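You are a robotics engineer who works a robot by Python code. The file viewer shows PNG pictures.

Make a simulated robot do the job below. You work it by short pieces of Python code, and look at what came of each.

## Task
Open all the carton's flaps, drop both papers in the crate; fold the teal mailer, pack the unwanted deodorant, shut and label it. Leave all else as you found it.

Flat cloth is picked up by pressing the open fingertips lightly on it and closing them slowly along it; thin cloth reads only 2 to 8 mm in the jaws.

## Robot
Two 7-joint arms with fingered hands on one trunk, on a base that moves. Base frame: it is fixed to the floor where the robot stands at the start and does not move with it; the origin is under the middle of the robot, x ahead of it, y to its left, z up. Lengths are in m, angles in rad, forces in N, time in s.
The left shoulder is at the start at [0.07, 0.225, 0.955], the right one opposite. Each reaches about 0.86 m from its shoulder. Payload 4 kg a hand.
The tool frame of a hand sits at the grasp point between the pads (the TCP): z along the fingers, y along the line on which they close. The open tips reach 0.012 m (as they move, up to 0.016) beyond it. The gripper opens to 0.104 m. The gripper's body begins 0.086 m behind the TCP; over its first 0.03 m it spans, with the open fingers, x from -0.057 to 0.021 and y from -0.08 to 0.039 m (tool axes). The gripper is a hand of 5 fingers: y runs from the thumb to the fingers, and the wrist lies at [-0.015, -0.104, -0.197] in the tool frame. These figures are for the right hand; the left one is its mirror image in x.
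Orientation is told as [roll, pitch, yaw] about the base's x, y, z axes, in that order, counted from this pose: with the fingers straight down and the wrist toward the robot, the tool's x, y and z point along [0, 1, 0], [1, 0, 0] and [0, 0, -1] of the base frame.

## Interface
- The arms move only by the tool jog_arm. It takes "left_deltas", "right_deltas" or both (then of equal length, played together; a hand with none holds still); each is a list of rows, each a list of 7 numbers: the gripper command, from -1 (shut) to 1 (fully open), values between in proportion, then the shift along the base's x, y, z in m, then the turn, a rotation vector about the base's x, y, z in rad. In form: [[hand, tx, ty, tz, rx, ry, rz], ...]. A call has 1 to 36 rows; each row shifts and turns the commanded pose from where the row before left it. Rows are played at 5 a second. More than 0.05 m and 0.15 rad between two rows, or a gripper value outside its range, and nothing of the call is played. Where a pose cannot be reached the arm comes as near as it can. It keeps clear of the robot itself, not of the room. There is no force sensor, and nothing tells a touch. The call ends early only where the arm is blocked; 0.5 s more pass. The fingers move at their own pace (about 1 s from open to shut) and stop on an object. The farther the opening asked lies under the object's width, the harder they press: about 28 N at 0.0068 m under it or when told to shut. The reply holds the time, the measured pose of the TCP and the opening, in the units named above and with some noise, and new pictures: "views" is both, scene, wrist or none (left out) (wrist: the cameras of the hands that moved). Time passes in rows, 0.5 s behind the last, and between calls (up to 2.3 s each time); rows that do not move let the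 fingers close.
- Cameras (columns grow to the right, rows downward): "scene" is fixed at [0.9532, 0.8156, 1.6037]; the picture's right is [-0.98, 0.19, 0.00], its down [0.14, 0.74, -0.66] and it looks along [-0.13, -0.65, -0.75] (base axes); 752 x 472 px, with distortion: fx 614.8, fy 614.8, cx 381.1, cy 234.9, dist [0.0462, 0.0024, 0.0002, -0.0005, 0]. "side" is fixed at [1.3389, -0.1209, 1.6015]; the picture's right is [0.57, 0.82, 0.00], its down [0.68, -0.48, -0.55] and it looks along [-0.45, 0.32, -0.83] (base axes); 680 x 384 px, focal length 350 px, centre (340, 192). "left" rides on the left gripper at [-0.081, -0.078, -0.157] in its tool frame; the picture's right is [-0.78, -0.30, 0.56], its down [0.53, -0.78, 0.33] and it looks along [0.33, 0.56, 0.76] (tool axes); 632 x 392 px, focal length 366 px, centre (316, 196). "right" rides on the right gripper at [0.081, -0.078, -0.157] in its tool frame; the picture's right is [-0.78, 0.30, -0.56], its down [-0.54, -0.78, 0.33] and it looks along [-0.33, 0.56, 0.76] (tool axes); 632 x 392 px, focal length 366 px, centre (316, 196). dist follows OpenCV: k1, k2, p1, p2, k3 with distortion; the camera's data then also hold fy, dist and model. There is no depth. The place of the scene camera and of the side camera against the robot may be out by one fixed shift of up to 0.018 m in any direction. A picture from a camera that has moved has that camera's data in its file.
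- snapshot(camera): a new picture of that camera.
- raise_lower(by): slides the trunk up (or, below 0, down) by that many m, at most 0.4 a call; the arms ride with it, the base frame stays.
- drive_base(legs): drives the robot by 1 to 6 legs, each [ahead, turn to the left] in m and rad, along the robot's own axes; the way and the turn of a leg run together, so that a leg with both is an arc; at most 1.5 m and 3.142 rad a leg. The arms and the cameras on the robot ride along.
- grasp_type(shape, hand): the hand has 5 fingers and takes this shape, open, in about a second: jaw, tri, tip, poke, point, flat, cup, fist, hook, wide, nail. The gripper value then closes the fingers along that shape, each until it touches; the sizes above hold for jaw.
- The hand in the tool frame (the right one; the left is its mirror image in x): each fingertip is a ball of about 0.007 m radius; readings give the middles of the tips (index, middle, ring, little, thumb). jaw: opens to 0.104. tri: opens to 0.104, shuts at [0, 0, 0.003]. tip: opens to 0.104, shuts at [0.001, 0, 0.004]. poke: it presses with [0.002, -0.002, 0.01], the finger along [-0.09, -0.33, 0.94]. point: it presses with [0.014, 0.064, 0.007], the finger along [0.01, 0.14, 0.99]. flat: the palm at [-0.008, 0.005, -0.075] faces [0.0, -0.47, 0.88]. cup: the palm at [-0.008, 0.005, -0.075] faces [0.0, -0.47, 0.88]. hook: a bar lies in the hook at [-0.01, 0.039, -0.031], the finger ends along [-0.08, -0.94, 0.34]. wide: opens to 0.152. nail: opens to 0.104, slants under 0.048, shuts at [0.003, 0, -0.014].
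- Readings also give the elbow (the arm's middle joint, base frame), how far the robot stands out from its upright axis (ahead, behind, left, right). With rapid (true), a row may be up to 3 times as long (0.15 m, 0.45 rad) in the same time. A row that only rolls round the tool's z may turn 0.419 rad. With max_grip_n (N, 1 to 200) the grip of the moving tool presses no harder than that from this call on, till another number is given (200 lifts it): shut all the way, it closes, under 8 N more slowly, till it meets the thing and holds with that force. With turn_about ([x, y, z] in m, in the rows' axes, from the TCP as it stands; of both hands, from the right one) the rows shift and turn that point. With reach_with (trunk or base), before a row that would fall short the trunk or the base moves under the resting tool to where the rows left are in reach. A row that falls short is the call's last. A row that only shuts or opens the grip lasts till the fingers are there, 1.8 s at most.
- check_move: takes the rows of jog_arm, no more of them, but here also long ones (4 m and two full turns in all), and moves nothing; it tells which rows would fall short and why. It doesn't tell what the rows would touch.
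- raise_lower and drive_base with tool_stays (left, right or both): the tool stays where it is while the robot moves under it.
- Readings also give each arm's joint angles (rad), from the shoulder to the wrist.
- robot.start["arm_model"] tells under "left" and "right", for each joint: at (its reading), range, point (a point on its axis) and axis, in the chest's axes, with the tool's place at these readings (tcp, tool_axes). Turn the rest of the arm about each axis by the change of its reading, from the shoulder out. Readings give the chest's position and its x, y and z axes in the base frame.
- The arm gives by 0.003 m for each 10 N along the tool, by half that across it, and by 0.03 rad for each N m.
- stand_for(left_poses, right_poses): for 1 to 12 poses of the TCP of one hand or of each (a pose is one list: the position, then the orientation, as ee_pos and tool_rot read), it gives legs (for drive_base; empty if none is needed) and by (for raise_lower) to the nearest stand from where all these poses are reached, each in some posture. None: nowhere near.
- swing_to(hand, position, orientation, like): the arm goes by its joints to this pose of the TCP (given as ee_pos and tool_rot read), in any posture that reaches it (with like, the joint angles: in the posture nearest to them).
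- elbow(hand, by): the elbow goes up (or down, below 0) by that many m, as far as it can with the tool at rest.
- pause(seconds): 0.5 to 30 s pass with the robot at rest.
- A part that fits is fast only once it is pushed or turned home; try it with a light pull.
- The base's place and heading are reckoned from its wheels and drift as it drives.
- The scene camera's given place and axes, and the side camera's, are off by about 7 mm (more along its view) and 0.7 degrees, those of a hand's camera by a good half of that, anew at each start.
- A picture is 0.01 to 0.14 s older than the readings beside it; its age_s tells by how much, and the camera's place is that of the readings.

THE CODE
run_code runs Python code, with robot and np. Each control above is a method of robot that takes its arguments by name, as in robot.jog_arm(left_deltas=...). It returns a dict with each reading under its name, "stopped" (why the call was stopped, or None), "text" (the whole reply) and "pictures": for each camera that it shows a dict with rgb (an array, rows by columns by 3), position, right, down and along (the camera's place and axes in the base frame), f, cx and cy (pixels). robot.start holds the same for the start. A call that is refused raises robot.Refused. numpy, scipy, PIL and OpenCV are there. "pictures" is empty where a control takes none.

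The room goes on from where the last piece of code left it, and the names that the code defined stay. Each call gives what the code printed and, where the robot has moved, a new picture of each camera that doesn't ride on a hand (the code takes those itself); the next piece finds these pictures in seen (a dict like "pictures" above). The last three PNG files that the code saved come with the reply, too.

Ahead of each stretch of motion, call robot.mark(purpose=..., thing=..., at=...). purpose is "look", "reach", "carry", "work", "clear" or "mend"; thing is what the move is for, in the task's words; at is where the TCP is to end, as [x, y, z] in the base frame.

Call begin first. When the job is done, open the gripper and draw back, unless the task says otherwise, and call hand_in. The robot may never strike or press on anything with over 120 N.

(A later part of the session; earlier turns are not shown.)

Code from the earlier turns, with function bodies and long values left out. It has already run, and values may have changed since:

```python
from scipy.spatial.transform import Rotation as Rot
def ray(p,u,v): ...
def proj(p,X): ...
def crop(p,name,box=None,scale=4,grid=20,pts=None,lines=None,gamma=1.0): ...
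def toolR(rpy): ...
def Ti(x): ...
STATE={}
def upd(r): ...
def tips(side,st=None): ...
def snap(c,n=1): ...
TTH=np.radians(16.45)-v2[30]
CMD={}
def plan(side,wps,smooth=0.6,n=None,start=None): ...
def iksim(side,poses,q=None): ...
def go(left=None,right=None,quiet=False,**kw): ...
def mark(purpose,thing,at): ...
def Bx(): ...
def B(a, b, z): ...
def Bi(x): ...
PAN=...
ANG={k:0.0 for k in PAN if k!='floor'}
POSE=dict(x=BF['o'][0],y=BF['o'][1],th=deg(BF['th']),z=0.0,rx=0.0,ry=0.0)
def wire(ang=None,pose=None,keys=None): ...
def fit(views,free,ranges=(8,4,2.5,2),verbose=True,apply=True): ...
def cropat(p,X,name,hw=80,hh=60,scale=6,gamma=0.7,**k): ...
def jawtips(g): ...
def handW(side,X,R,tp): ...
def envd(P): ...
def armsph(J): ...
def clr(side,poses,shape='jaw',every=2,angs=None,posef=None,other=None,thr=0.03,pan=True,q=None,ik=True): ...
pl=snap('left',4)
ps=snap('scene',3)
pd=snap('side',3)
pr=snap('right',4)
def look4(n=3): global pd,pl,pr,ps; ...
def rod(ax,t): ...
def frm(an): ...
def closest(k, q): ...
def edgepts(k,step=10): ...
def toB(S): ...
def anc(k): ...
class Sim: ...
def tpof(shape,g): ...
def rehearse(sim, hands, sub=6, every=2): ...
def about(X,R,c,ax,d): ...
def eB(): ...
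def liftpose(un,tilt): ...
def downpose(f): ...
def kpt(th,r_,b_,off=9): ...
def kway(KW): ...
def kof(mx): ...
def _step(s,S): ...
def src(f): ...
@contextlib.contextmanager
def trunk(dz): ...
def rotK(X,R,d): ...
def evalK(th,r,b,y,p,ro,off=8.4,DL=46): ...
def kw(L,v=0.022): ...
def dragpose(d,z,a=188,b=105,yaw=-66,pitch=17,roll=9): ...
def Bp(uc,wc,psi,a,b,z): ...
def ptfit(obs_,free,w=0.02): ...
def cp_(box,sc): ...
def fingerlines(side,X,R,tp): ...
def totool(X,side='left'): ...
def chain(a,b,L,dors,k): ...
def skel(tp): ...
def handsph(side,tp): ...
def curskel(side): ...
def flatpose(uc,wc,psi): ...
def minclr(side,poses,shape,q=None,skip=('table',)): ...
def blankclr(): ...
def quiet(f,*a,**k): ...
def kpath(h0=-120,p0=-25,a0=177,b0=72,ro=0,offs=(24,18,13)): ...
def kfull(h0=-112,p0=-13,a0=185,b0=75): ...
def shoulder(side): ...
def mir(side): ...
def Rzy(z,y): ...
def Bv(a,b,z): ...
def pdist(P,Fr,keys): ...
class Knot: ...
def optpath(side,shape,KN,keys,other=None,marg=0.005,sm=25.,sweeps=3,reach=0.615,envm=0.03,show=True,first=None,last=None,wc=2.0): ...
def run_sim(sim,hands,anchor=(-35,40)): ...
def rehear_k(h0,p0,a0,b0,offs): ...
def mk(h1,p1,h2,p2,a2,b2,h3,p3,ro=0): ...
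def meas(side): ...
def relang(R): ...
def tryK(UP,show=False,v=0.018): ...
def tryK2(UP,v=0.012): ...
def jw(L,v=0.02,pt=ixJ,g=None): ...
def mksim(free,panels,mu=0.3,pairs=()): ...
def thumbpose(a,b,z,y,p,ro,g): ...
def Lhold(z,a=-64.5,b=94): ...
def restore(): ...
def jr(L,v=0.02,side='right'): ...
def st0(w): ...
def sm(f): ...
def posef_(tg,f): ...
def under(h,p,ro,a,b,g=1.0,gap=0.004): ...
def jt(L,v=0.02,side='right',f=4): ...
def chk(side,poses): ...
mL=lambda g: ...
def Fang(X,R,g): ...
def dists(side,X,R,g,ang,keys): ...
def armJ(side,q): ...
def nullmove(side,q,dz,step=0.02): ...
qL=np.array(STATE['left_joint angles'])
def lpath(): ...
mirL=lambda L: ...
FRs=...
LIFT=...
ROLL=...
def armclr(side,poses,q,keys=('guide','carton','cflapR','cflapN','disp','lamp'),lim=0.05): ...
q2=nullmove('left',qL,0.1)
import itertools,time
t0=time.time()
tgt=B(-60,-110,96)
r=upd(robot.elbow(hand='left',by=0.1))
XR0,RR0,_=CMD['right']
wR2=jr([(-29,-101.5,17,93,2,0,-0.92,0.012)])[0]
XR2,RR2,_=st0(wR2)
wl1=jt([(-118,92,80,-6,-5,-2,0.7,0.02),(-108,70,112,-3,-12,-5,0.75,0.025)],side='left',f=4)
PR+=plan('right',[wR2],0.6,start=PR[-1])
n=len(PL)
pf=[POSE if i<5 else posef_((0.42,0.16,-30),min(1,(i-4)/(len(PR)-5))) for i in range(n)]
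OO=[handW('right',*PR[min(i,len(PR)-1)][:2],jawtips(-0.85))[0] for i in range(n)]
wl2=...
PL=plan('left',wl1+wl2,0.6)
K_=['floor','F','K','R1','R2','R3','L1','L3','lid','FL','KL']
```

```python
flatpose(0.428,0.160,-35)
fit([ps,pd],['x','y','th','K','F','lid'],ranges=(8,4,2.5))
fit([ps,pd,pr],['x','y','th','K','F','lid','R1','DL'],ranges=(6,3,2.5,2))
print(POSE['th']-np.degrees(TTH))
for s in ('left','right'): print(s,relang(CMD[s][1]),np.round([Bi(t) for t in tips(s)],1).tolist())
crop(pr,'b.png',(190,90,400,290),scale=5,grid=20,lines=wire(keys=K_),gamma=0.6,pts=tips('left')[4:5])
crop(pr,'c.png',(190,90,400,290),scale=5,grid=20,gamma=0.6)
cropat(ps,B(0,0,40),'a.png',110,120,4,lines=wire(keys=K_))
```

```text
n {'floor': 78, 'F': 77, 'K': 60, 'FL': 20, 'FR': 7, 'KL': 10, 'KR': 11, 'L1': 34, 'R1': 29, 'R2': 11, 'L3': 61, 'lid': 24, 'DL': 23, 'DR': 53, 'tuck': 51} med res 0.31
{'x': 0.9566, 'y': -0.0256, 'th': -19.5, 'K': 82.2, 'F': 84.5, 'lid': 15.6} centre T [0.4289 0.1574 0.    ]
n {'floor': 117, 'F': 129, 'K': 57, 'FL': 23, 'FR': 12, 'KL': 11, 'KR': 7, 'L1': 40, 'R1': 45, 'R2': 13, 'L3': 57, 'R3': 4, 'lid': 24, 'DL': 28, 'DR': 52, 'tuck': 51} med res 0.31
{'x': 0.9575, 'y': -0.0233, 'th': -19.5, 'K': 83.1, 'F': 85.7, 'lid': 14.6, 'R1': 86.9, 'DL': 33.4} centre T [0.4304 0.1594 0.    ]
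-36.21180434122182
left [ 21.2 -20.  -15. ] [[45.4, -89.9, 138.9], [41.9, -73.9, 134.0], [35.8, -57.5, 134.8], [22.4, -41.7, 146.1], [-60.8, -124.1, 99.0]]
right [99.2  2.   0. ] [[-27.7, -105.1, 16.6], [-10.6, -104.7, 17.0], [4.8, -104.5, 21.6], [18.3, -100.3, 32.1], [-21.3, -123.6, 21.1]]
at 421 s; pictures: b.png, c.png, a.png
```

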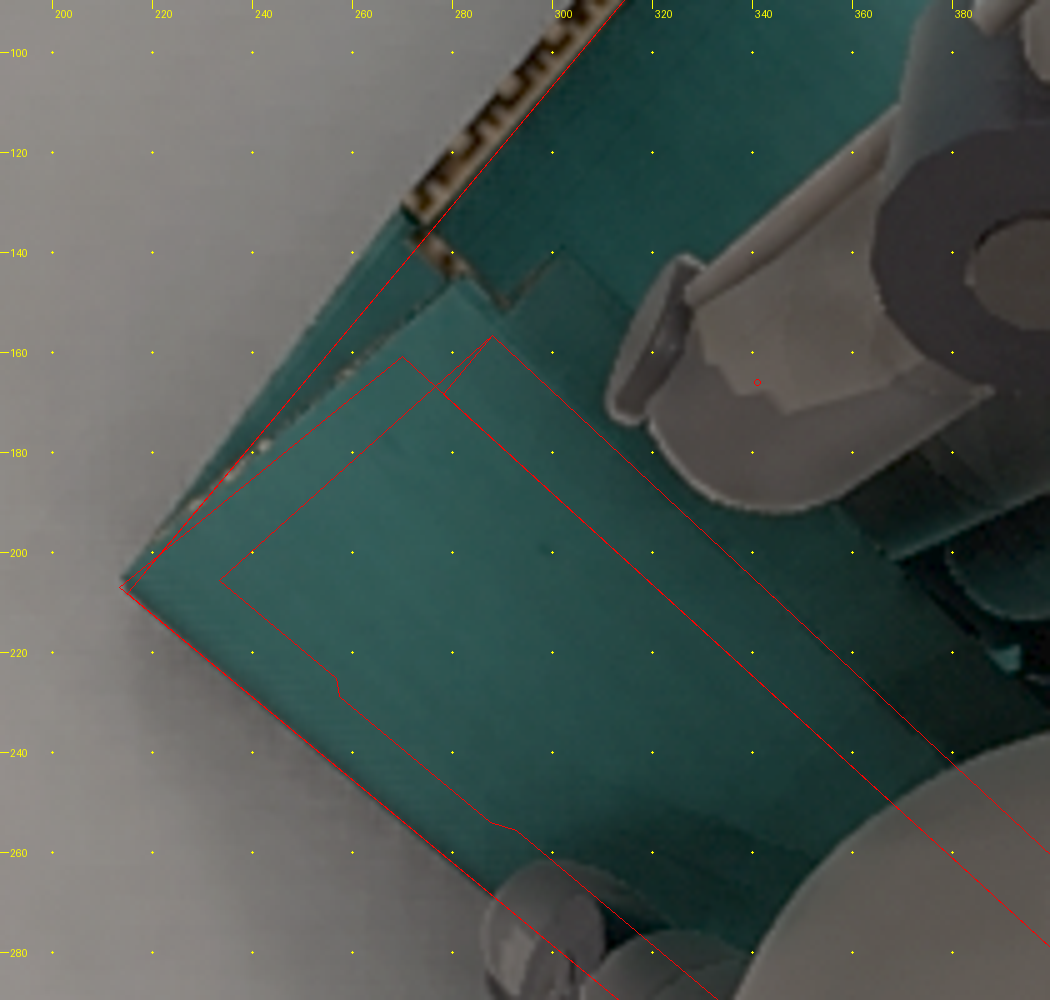

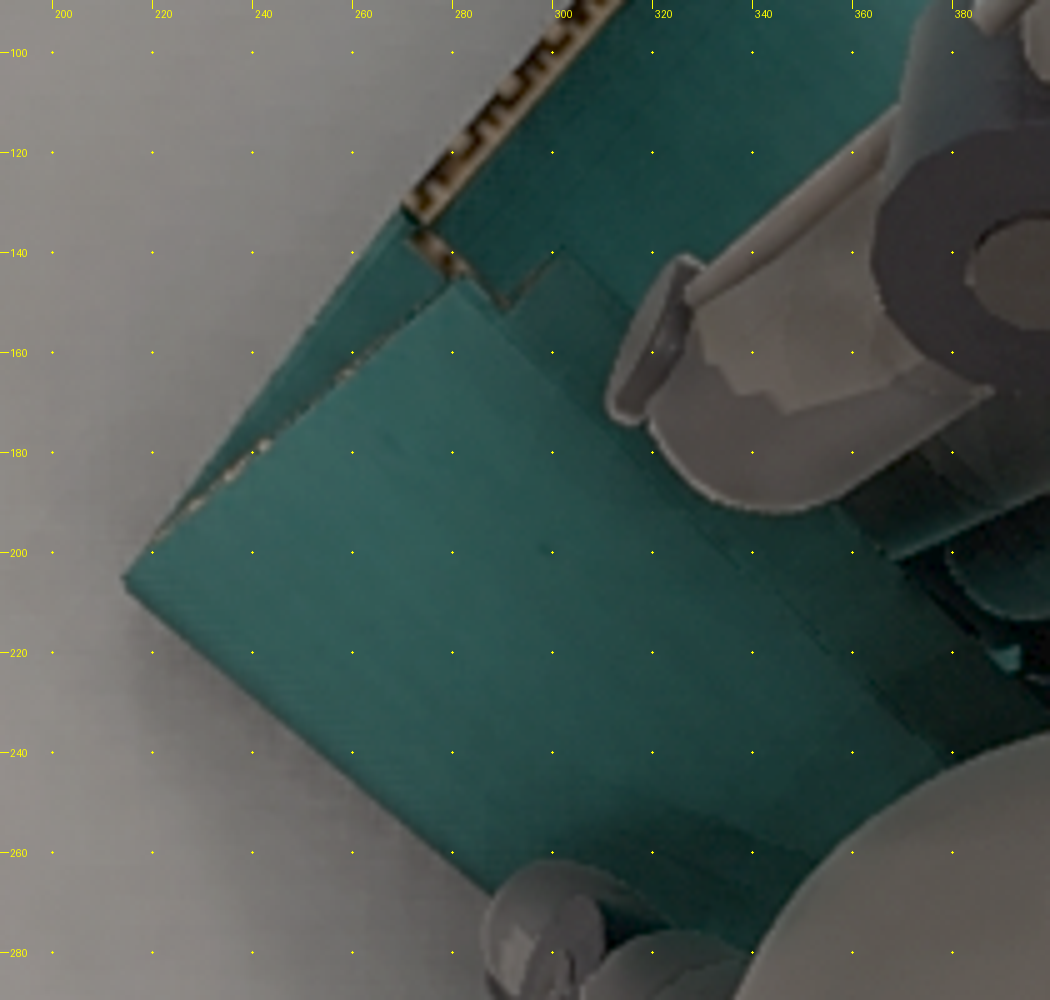

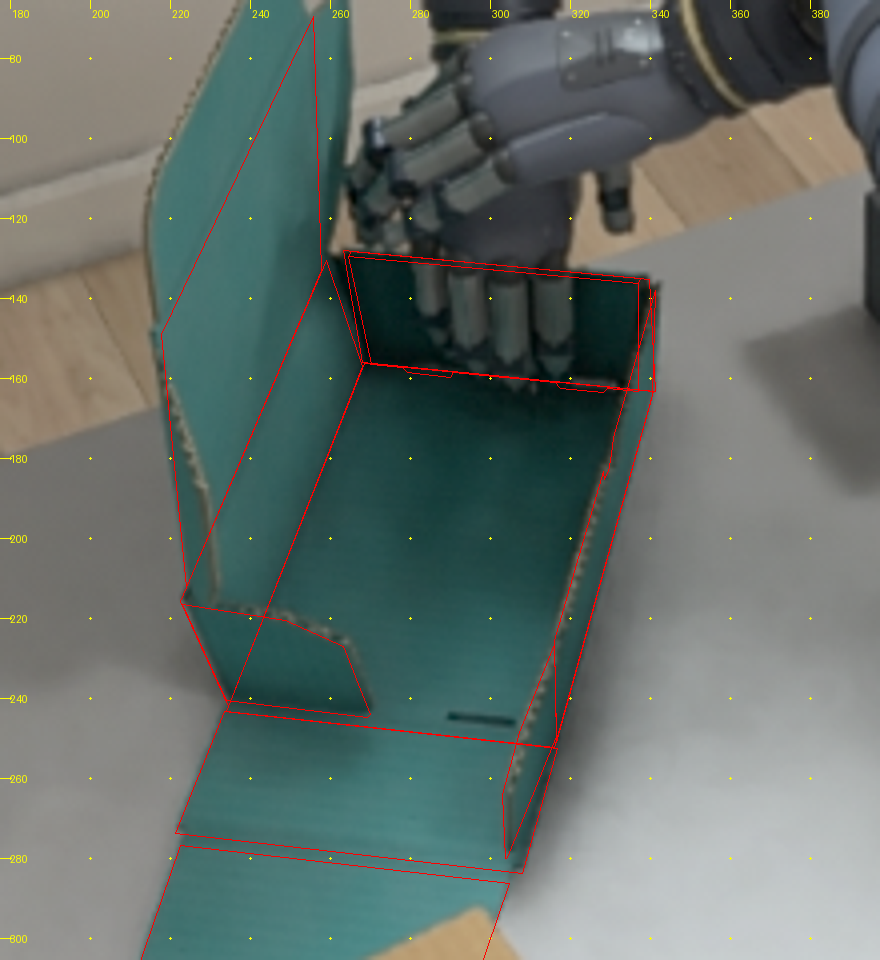

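```python
for k in ('R1','R2','R3','FR','F'): print(k,PAN[k])
def ona(p,uv,a):
    o=p['position']; d=ray(p,uv); d=np.array(d).reshape(-1)[-3:]
    ea=B(1000,0,0)-B(0,0,0); t=((B(a,0,0)-o)@ea)/(d@ea); return Bi(o+t*d).round(1)
def onB(p,uv,ax,val):
    o=np.array(p['position']); d=np.array(ray(p,uv)).reshape(-1)[-3:]
    ob=Bi(o); db=Bi(o+d)-ob; t=(val-ob[ax])/db[ax]; return (ob+t*db).round(1)
print('cam',Bi(pr['position']))
for nm,uv in (('R1 bottom',(214,205.5)),('R1 top',(282,146)),('spine outer',(291,151)),('spine inner',(302,139)),('R1 top far',(380,242)),('spine in far',(316,154)),('F top corner',(270,131))):
    print(nm,[onB(pr,uv,2,z).tolist() for z in ((0,1.2) if 'bottom' in nm else (69,71,73,75))])
print(proj(pr,[tips('left')[4]]),proj(pr,[tips('right')[4]]))
crop(pr,'c.png',(255,115,335,185),scale=12,grid=10,gamma=0.5)
```

```text
R1 ('floor', (0, -116), (-1, 0), [(-75, -116), (-75, -185), (75, -185), (75, -116)])
R2 ('R1', (0, -185), (-1, 0), [(-71, -185), (-71, -191), (71, -191), (71, -185)])
R3 ('R2', (0, -191), (-1, 0), [(-71, -191), (-68, -257), (-52, -257), (-50, -260), (-28, -260), (-26, -257), (26, -257), (28, -260), (50, -260), (52, -257), (68, -257), (71, -191)])
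FR ('F', (0, -113), (-1, 0), [(-78, -113), (-78, -181), (-80, -183), (-124, -183), (-137, -160), (-140, -113)])
F ('floor', (-74, 0), (0, 1), [(-74, -113), (-142, -113), (-142, -11), (-134, -8), (-131, 0), (-134, 8), (-142, 11), (-142, 113), (-74, 113)])
cam [ -87.2923 -196.5223  177.7834]
Traceback (most recent call last):
  File "code266", line 10, in <module>
    print(nm,[onB(pr,uv,2,z).tolist() for z in ((0,1.2) if 'bottom' in nm else (69,71,73,75))])
              ~~~^^^^^^^^^^^
  File "code266", line 6, in onB
    o=np.array(p['position']); d=np.array(ray(p,uv)).reshape(-1)[-3:]
                                          ~~~^^^^^^
TypeError: ray() missing 1 required positional argument: 'v'
at 421 s; pictures: none, as the robot has not moved
```

```python
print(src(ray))
def onB(p,uv,ax,val):
    o=np.array(p['position']); d=np.array(ray(p,*uv)).reshape(-1)[-3:]
    ob=Bi(o); db=Bi(o+d)-ob; t=(val-ob[ax])/db[ax]; return (ob+t*db).round(1)
for nm,uv in (('R1 bottom',(214,205.5)),('R1 top',(282,146)),('spine outer',(291,151)),('spine inner',(302,139)),('R1 top far',(380,242)),('spine in far',(316,154)),('F top corner',(270,131))):
    print(nm,[onB(pr,uv,2,z).tolist() for z in ((0,1.2) if 'bottom' in nm else (69,71,73,75))])
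print(proj(pr,[tips('left')[4]]),proj(pr,[tips('right')[4]]))
crop(pr,'c.png',(255,115,335,185),scale=12,grid=10,gamma=0.5)
```

```text
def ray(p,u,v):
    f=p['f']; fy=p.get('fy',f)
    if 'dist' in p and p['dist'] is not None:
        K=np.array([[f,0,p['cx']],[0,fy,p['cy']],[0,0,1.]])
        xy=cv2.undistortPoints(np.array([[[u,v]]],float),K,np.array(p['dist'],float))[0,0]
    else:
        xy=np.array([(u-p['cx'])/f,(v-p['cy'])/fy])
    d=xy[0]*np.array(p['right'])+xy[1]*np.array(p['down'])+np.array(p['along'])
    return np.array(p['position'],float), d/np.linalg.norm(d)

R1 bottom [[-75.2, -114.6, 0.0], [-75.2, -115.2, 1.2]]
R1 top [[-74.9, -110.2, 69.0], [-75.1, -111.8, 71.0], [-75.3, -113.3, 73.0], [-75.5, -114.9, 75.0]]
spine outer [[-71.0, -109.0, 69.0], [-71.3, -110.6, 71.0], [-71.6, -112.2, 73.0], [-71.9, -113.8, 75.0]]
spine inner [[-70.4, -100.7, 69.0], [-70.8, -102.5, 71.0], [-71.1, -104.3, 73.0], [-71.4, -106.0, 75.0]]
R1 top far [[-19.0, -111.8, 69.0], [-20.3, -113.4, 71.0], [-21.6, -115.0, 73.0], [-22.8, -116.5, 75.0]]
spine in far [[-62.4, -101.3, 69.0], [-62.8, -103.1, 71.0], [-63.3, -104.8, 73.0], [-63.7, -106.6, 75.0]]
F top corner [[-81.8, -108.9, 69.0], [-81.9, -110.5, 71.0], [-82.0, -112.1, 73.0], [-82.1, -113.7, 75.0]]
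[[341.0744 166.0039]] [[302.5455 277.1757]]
at 421 s; pictures: c.png
```

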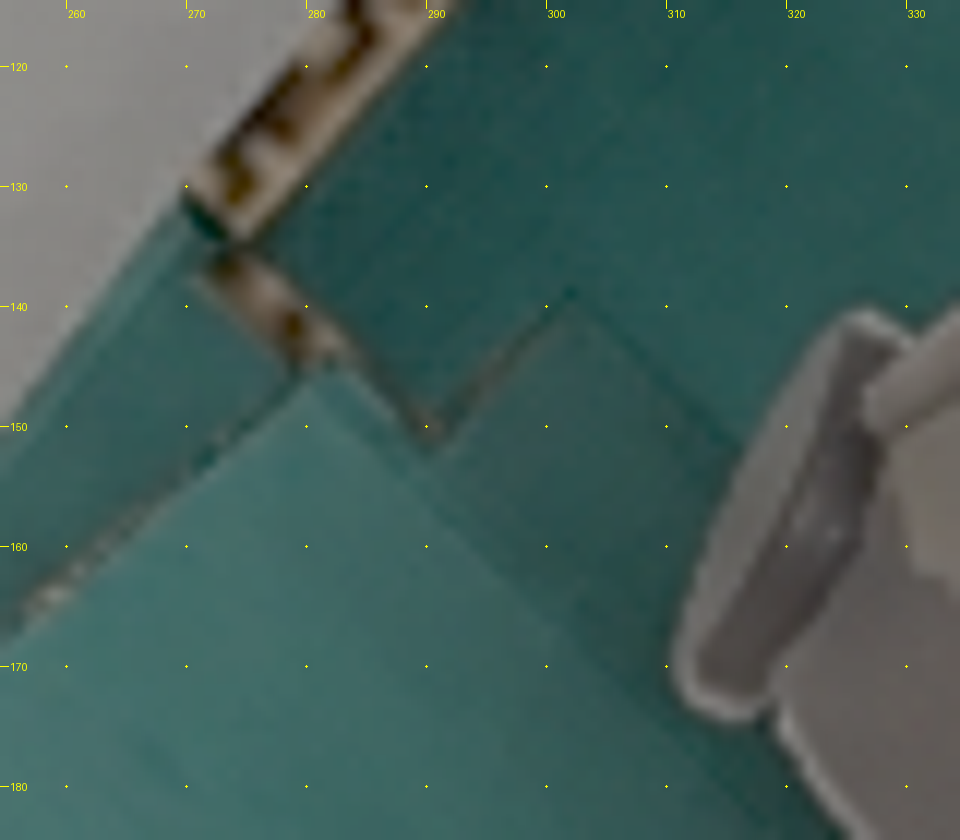

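```python
wl=jt([(-57,-104.5,92,20,-20,-15,1,0.008),(-56,-104,81,20,-20,-15,1,0.006),(-56,-104,68,20,-20,-15,1,0.004)],side='left',f=4)
PL=plan('left',wl,0.4); print(len(PL))
tR=np.array(STATE['right_fingertips']); SRn,_=handW('right',np.array(STATE['right_ee_pos']),toolR(STATE['right_tool_rot']),tR)
clr('left',PL,every=2,other=SRn)
mark('work','teal mailer: press the right wall\'s top down',PL[-1][0])
go(left=PL+[PL[-1]]*2)
look4(3)
for s in ('left','right'): print(s,np.round([Bi(t) for t in tips(s)],1).tolist())
crop(pr,'c.png',(190,90,400,290),scale=5,grid=20,gamma=0.6)
cropat(ps,B(0,-100,40),'a.png',60,45,8)
```

```text
10
0 [0.365 0.084 0.87 ] q [ 0.96 -0.16 -1.69  1.37 -0.05 -1.3   1.83] | other/thumb 12
2 [0.374 0.092 0.865] q [ 0.97 -0.13 -1.69  1.38 -0.05 -1.26  1.83] | other/thumb 7
4 [0.377 0.094 0.856] q [ 0.96 -0.12 -1.7   1.36 -0.06 -1.23  1.83] | R2/thumb 7, R3/thumb 7, other/thumb 7
6 [0.377 0.093 0.848] q [ 0.95 -0.13 -1.71  1.34 -0.07 -1.22  1.85] | FR/thumb 4, R1/thumb 8, R2/thumb 3, R3/thumb 2, other/thumb 8
8 [0.377 0.093 0.841] q [ 0.94 -0.13 -1.71  1.32 -0.08 -1.21  1.86] | FR/thumb 1, R1/thumb 7, R2/thumb 2, R3/thumb 1, other/thumb 9
9 [0.377 0.093 0.84 ] q [ 0.94 -0.13 -1.71  1.32 -0.09 -1.2   1.86] | FR/thumb 0, R1/thumb 7, R2/thumb 2, R3/thumb 1, other/thumb 9
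left at T [0.3753 0.0901 0.8504] err mm [-1.1 -3.8 10.1] rot err [-0.01   0.028 -0.009] gap 0.102 elbow [0.275 0.508 1.031] q [0.86, -0.124, -1.578, 1.342, -0.12, -1.196, 1.719]
t 423.6 chest z 1.2428
left [[51.0, -76.1, 117.0], [47.9, -60.2, 111.9], [42.2, -43.5, 112.5], [29.5, -27.2, 123.8], [-56.7, -108.2, 80.2]]
right [[-29.9, -105.8, 16.1], [-14.7, -105.5, 17.4], [3.1, -104.7, 19.6], [17.5, -99.5, 31.0], [-22.0, -123.4, 18.6]]
at 424 s; pictures: scene, side, c.png, a.png
```

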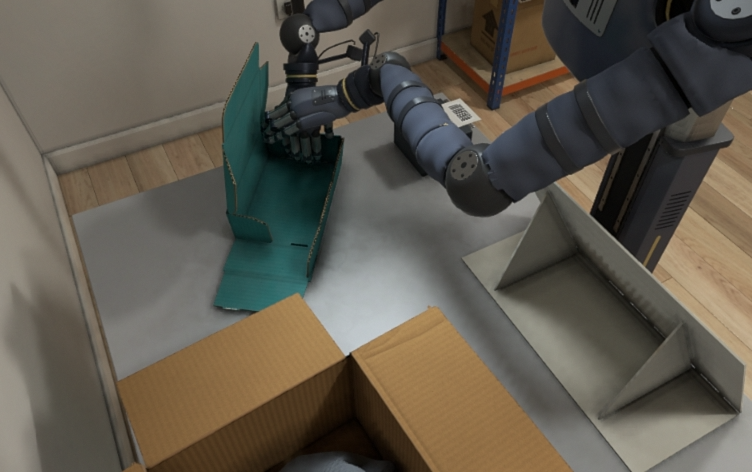

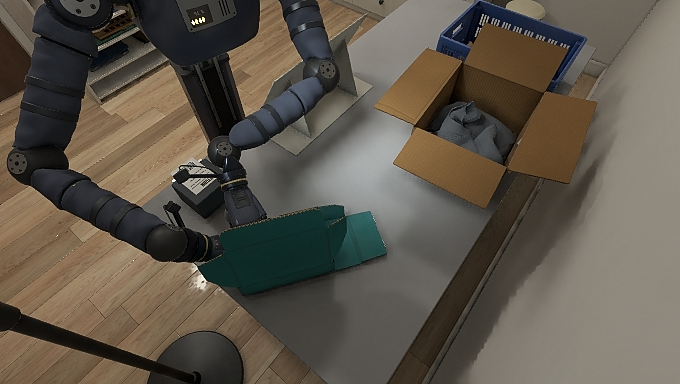

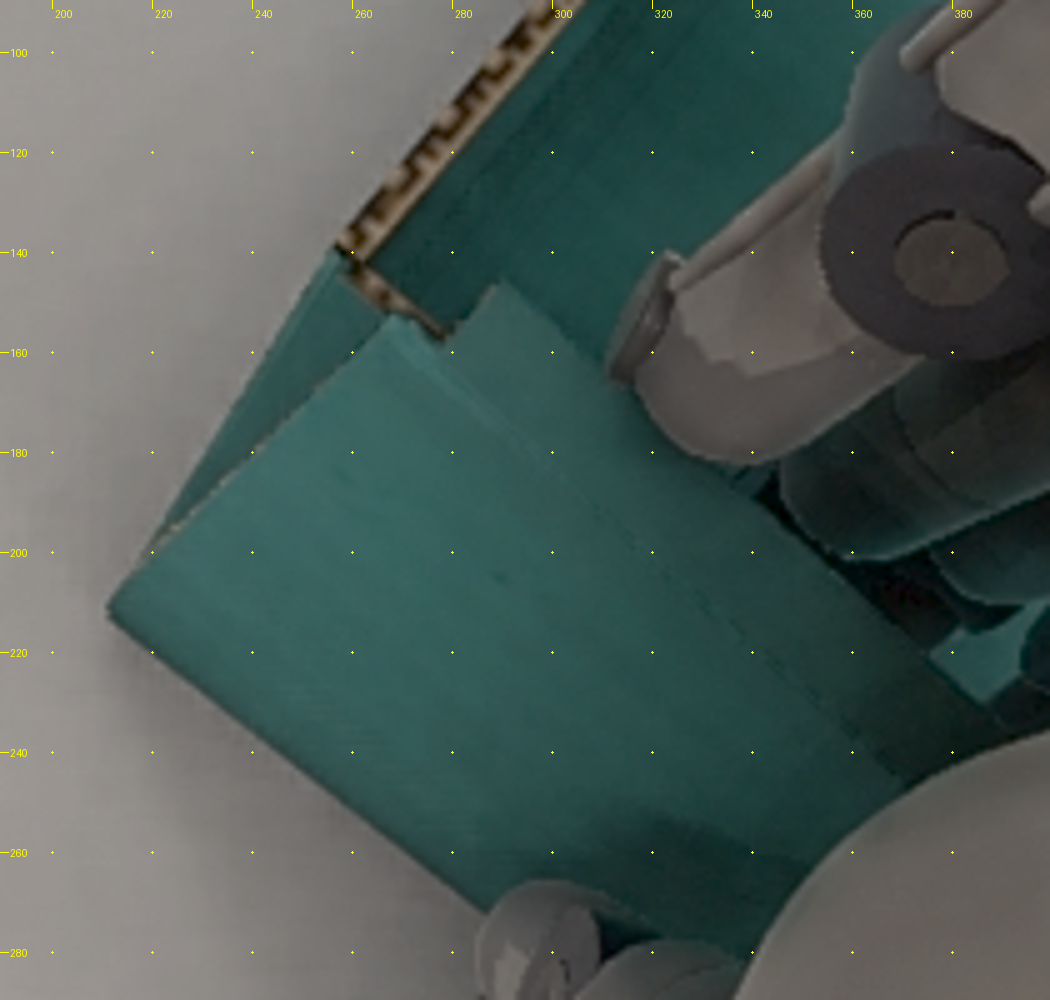

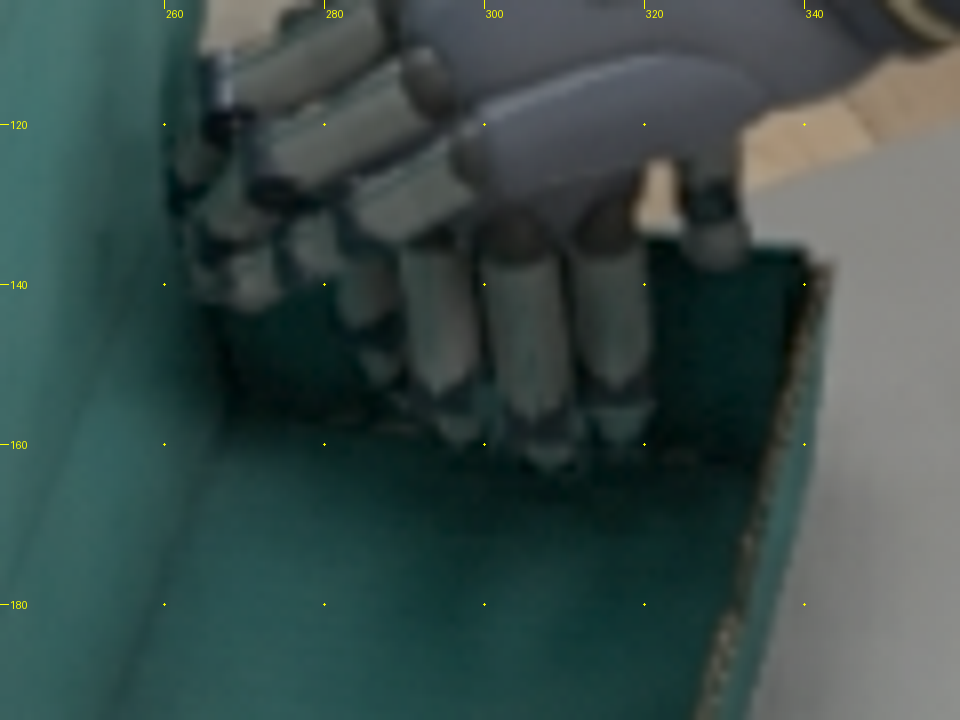

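```python
ps=snap('scene',12); pd=snap('side',6); pr=snap('right',4); pl=snap('left',4)
ANG['R1']=91
a_,p_=fit([ps,pd],['x','y','th','K','F','lid','rx','ry','z','L1'],ranges=(8,4,2.5,2),apply=False)
crop(ps,'a.png',(255,140,345,180),scale=13,grid=10,gamma=0.45)
crop(pl,'b.png',None,scale=2,grid=0,gamma=0.6)
cropat(ps,B(0,0,40),'c.png',110,130,4,lines=wire(a_,p_,keys=K_))
for nm,uv in (('R1 bottom',(211,211)),('R1 top',(268,152)),('spine outer',(279,158)),('spine inner',(289,146)),('R1 top far',(370,246)),('spine in far',(388,232)),('F top corner',(257,139))):
    print(nm,[onB(pr,uv,2,z).tolist() for z in ((0,1.2) if 'bottom' in nm else (69,71,73,75))])
```

```text
n {'floor': 76, 'F': 76, 'K': 50, 'FL': 13, 'FR': 4, 'KL': 10, 'L1': 29, 'R1': 7, 'R2': 4, 'L3': 37, 'lid': 24, 'DL': 23, 'DR': 52, 'tuck': 76} med res 0.28
{'x': 0.9575, 'y': -0.0273, 'th': -18.9, 'K': 97.4, 'F': 88.3, 'lid': 15.3, 'rx': -0.3, 'ry': 12.8, 'z': 0.0186, 'L1': 2.5} centre T [0.4293 0.1555 0.    ]
R1 bottom [[-73.1, -119.1, 0.0], [-73.2, -119.7, 1.2]]
R1 top [[-76.2, -118.3, 69.0], [-76.4, -119.8, 71.0], [-76.6, -121.3, 73.0], [-76.8, -122.7, 75.0]]
spine outer [[-71.8, -117.0, 69.0], [-72.1, -118.5, 71.0], [-72.4, -120.0, 73.0], [-72.6, -121.4, 75.0]]
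spine inner [[-71.6, -109.7, 69.0], [-71.9, -111.4, 71.0], [-72.2, -113.0, 73.0], [-72.5, -114.6, 75.0]]
R1 top far [[-22.5, -118.5, 69.0], [-23.7, -119.9, 71.0], [-24.9, -121.4, 73.0], [-26.1, -122.8, 75.0]]
spine in far [[-17.5, -107.0, 69.0], [-18.8, -108.6, 71.0], [-20.1, -110.3, 73.0], [-21.4, -112.0, 75.0]]
F top corner [[-82.1, -117.4, 69.0], [-82.2, -118.9, 71.0], [-82.2, -120.4, 73.0], [-82.3, -121.8, 75.0]]
at 424 s; pictures: a.png, b.png, c.png
```

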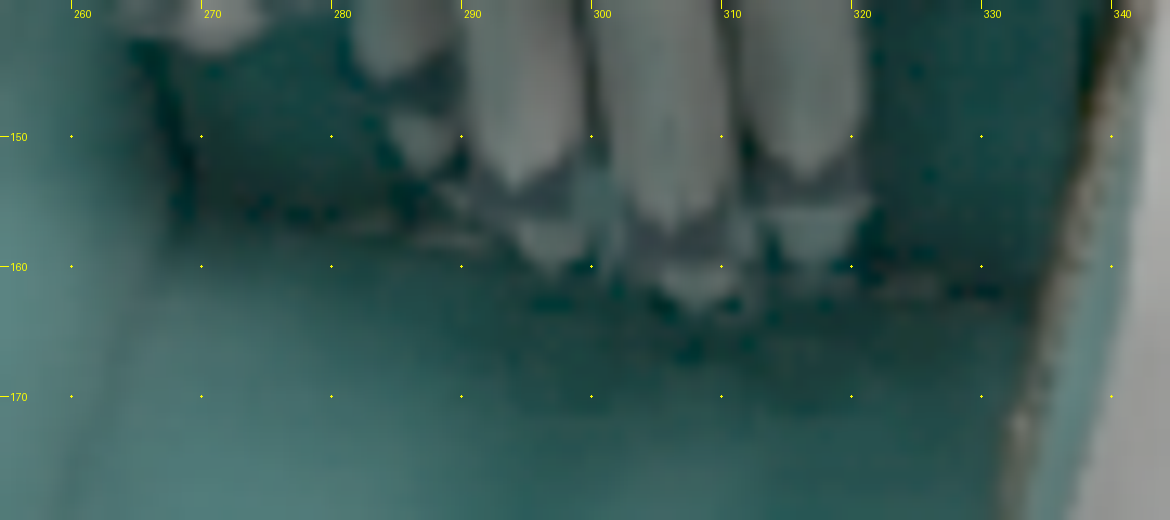

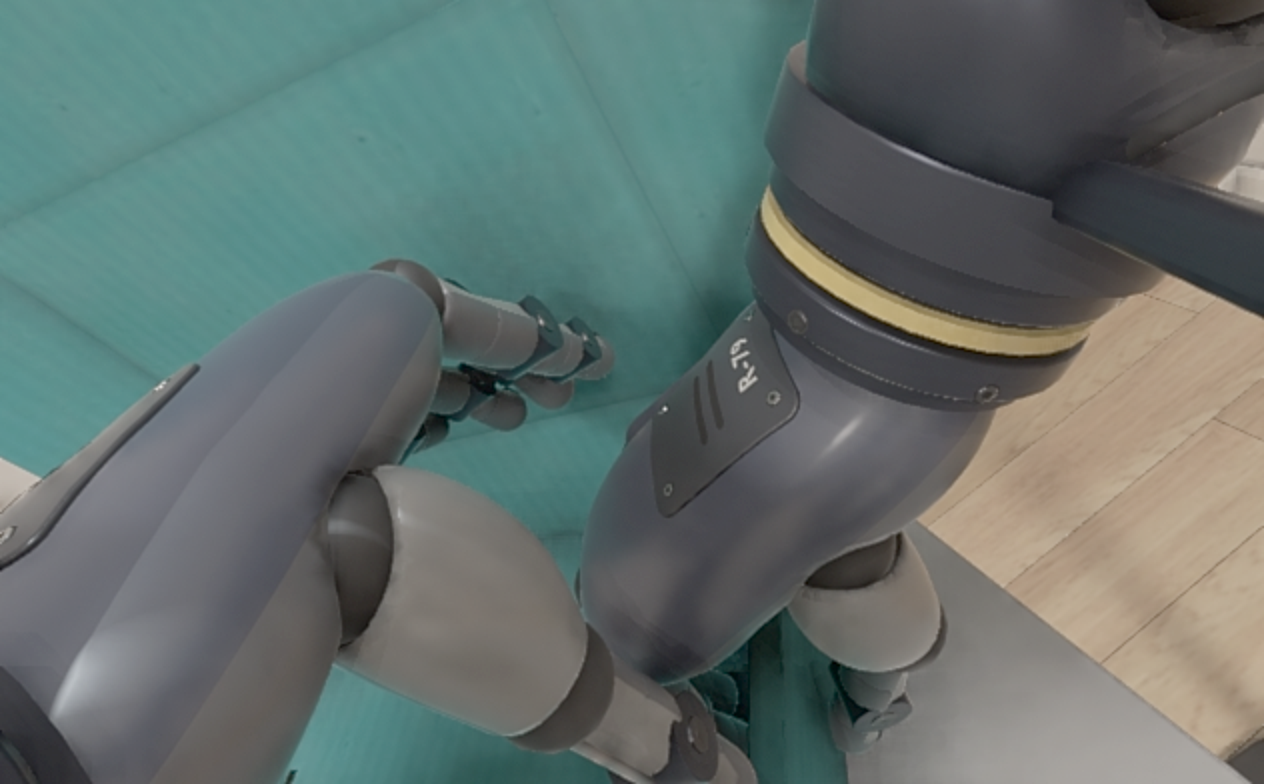

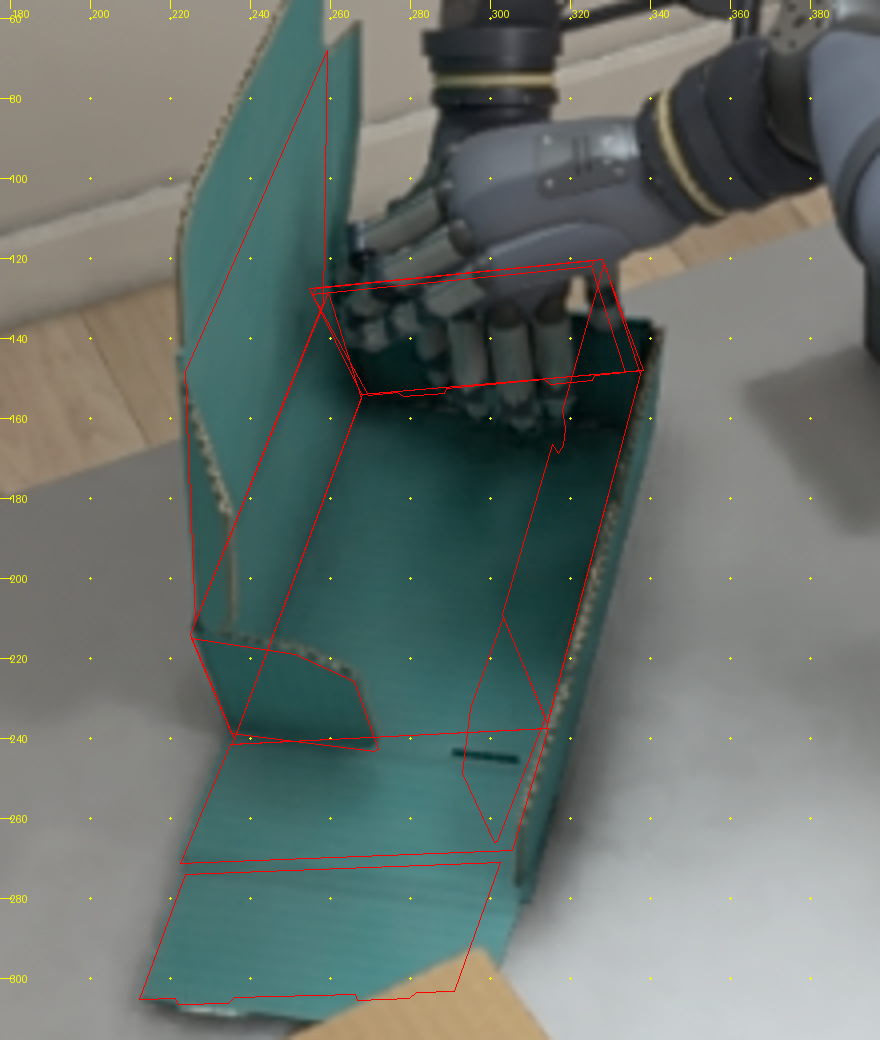

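```python
crop(pr,'a.png',(250,125,410,265),scale=7,grid=10,gamma=0.45)
crop(pl,'b.png',(340,290,460,392),scale=9,grid=10,gamma=0.45)
a_,p_=fit([ps,pd],['x','y','th','K','F','lid','rx'],ranges=(4,2.5,2),apply=False)
cropat(ps,B(0,0,40),'c.png',110,130,4,lines=wire(a_,p_,keys=K_))
print(STATE['right_ee_pos'],CMD['right'][0],Rot.from_matrix(toolR(STATE['right_tool_rot'])@CMD['right'][1].T).as_rotvec(),STATE['right_finger_gap'])
```

```text
n {'floor': 77, 'F': 84, 'K': 60, 'FL': 18, 'FR': 6, 'KL': 10, 'L1': 24, 'R1': 25, 'R2': 4, 'L3': 48, 'lid': 25, 'DL': 22, 'DR': 53, 'tuck': 18, 'KR': 9} med res 0.23
{'x': 0.9553, 'y': -0.0259, 'th': -18.9, 'K': 85.1, 'F': 87.7, 'lid': 13.1, 'rx': 0.0} centre T [0.4275 0.1575 0.    ]
[0.8977, -0.1269, 0.7695] [ 0.9001 -0.1276  0.7713] [-0.0022 -0.0006 -0.003 ] 0.0112
at 424 s; pictures: a.png, b.png, c.png
```

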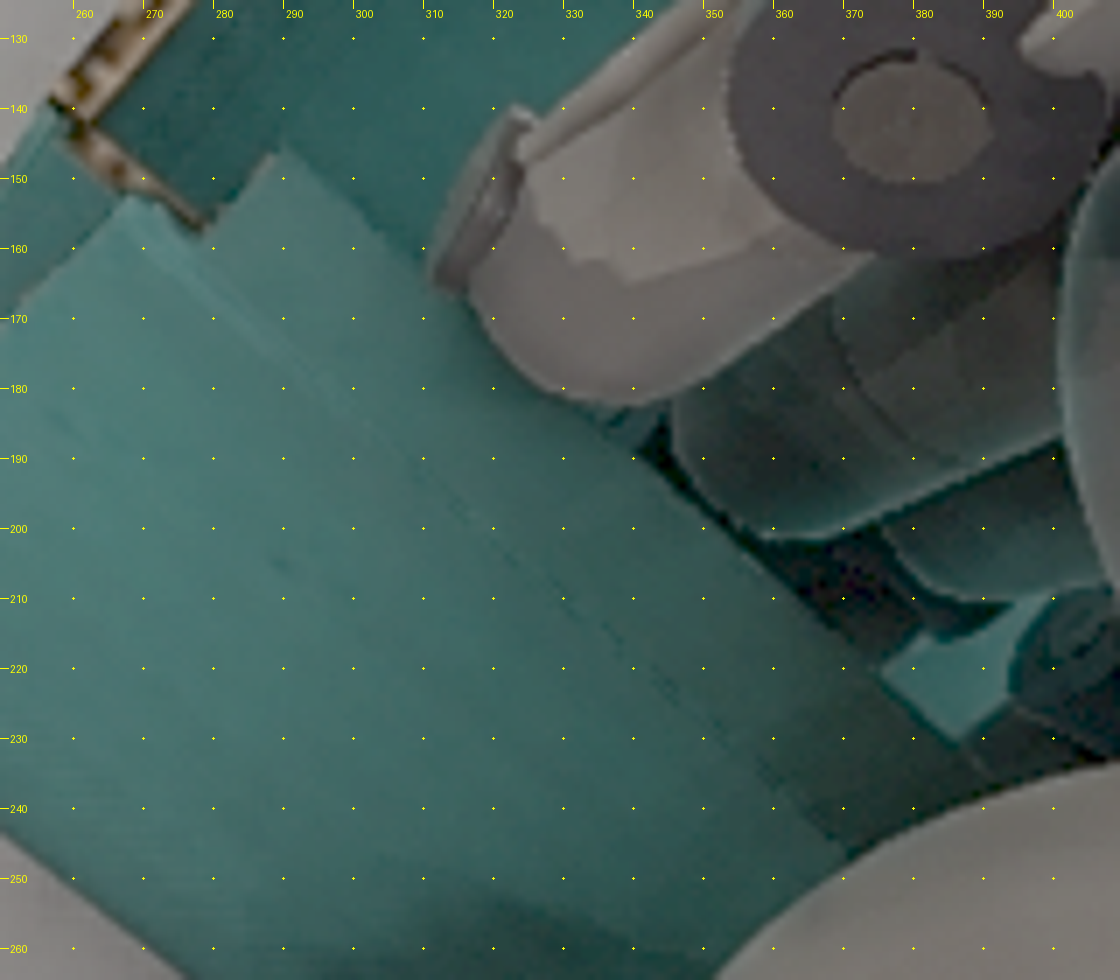

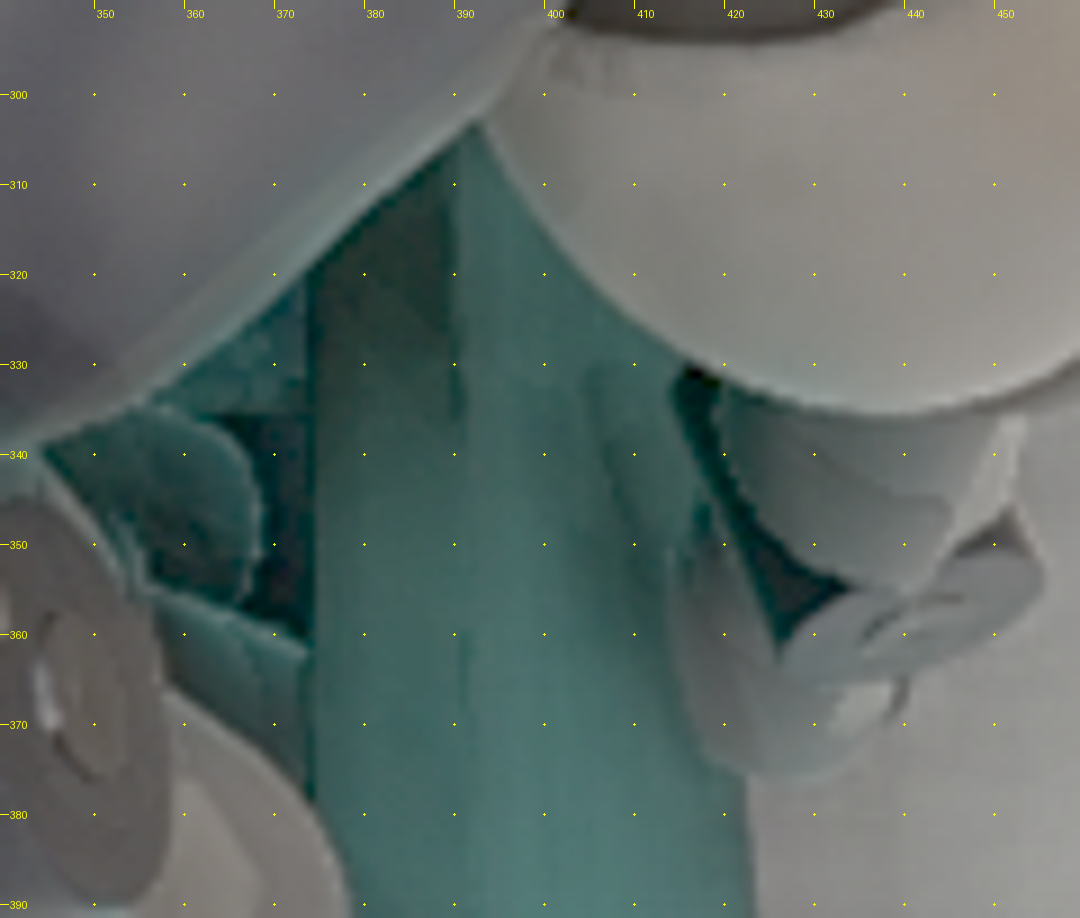

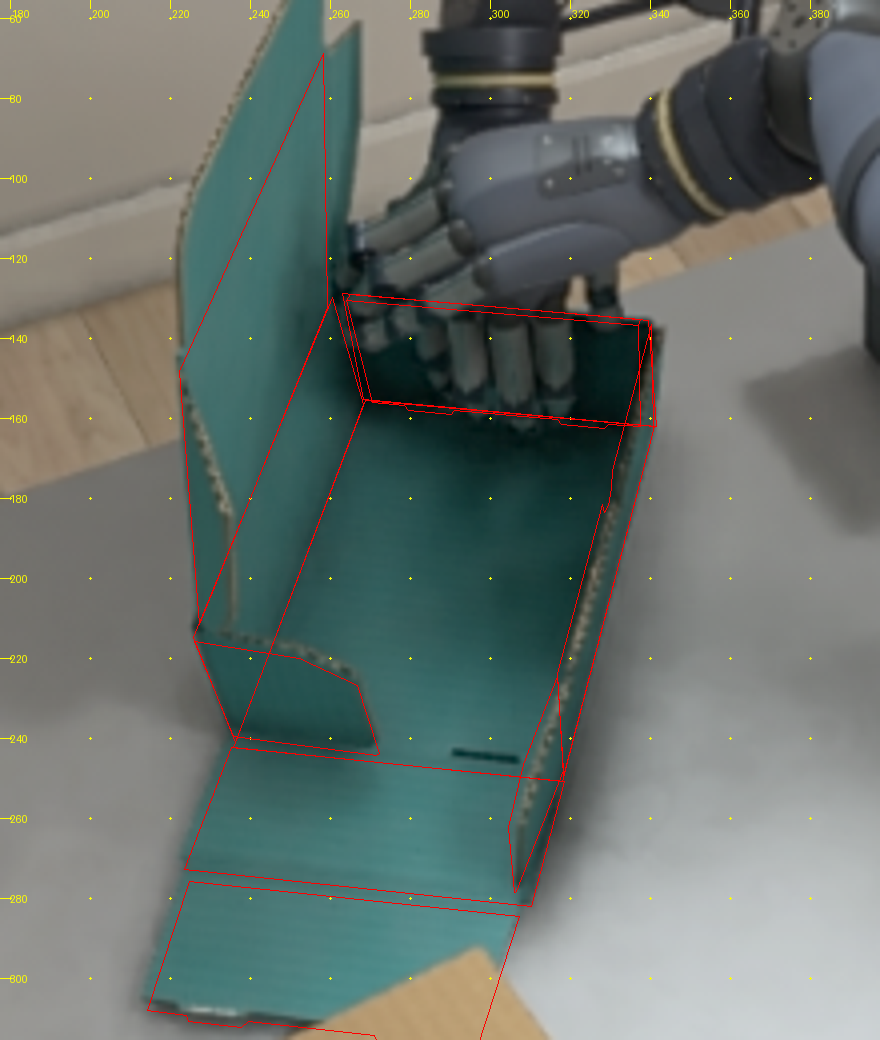

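```python
def linepl(p,uv1,uv2):
    o,d1=ray(p,*uv1); _,d2=ray(p,*uv2); ob=Bi(o); e1=Bi(o+d1)-ob; e2=Bi(o+d2)-ob; n=np.cross(e1,e2); n/=np.linalg.norm(n); return n,n@ob
def xsec(pls,a):
    M=np.array([n[1:] for n,d in pls]); y=np.array([d-n[0]*a for n,d in pls]); return np.linalg.lstsq(M,y,rcond=None)[0].round(1)
Li=linepl(pl,(373.6,322),(374.2,376)); Lo=linepl(pl,(390.2,310),(391.3,372)); Lb=linepl(pl,(421.5,378),(423,391))
Ri=linepl(pr,(289,146),(386,230)); Ro=linepl(pr,(268.5,156),(370,246.5)); Rb=linepl(pr,(211,212),(277,264))
print(Bi(pl['position']),Bi(pr['position']))
for a in (-60,-30,0): print(a,'inner',xsec([Li,Ri],a),'outer',xsec([Lo,Ro],a),'bottom',xsec([Lb,Rb],a))
for nm,(n,d) in (('Li',Li),('Lo',Lo),('Lb',Lb),('Ri',Ri),('Ro',Ro),('Rb',Rb)):
    z=0 if 'b' in nm else 72
    print(nm,[round((d-n[0]*a-n[2]*z)/n[1],1) for a in (-70,-30,0)],'db/dz',round(-n[2]/n[1],2))
print(proj(pr,[tips('left')[4]]),proj(pl,[tips('left')[4]]),proj(pl,[tips('right')[4]]))
```

```text
[-112.5241 -168.7651  240.6512] [ -86.2685 -196.074   175.3786]
-60 inner [-115.8   77.3] outer [-122.1   73. ] bottom [-124.8   12.7]
-30 inner [-115.3   78.6] outer [-122.2   73.8] bottom [-122.7    9.4]
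0 inner [-114.7   79.9] outer [-122.2   74.5] bottom [-120.7    6.2]
Li [np.float64(-114.5), np.float64(-113.2), np.float64(-112.2)] db/dz -0.31
Lo [np.float64(-121.9), np.float64(-121.7), np.float64(-121.5)] db/dz -0.28
Lb [np.float64(-123.0), np.float64(-121.0), np.float64(-119.6)] db/dz -0.18
Ri [np.float64(-112.1), np.float64(-109.9), np.float64(-108.3)] db/dz -0.8
Ro [np.float64(-121.6), np.float64(-120.9), np.float64(-120.5)] db/dz -0.72
Rb [np.float64(-119.5), np.float64(-118.6), np.float64(-118.0)] db/dz -0.43
[[336.458  159.2883]] [[355.6519 387.6973]] [[418.6927 363.0539]]
at 424 s; pictures: none, as the robot has not moved
```

```python
mark('work','teal mailer: press the right wall\'s top down',CMD['right'][0])
go(right=[tuple(CMD['right'])],max_grip_n=12)
wl=jt([(-56,-105.5,84,20,-20,-15,1,0.006),(-56,-112,84,20,-20,-15,1,0.004),(-56,-112,80,20,-20,-15,1,0.003),(-55.5,-109,61,20,-20,-15,1,0.004)],side='left',f=4)
PL=plan('left',wl,0.2); print(len(PL))
mark('work','teal mailer: press the right wall\'s top down',PL[-1][0])
go(left=PL+[PL[-1]]*2)
ps=snap('scene',12); pd=snap('side',3); pr=snap('right',4); pl=snap('left',4)
for s in ('left','right'): print(s,np.round([Bi(t) for t in tips(s)],1).tolist())
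crop(pr,'c.png',(200,115,410,275),scale=5.5,grid=10,gamma=0.5)
crop(ps,'a.png',(255,125,345,180),scale=13,grid=10,gamma=0.45)
crop(pl,'b.png',(340,290,460,392),scale=9,grid=10,gamma=0.45)
```

```text
right at T [0.343  0.0769 0.7682] err mm [-2.6  0.2 -3.1] rot err [-0.002  0.001 -0.002] gap 0.0102 elbow [ 0.016 -0.075  1.042] q [0.501, 0.831, -0.831, 1.491, 1.477, -1.014, -1.065]
t 424.3 chest z 1.2428
12
left at T [0.3739 0.0855 0.8472] err mm [ 0.1 -3.7 13.9] rot err [-0.016  0.029 -0.006] gap 0.1 elbow [0.267 0.501 1.026] q [0.843, -0.147, -1.566, 1.306, -0.134, -1.182, 1.714]
t 427.6 chest z 1.242
left [[52.5, -80.4, 113.8], [49.4, -64.5, 108.6], [44.2, -48.6, 109.1], [29.8, -31.7, 120.6], [-56.9, -111.2, 78.1]]
right [[-31.7, -106.5, 17.3], [-13.7, -105.5, 18.2], [3.7, -103.1, 22.2], [17.9, -102.2, 32.3], [-21.2, -126.2, 18.4]]
at 428 s; pictures: scene, side, c.png, a.png, b.png
```

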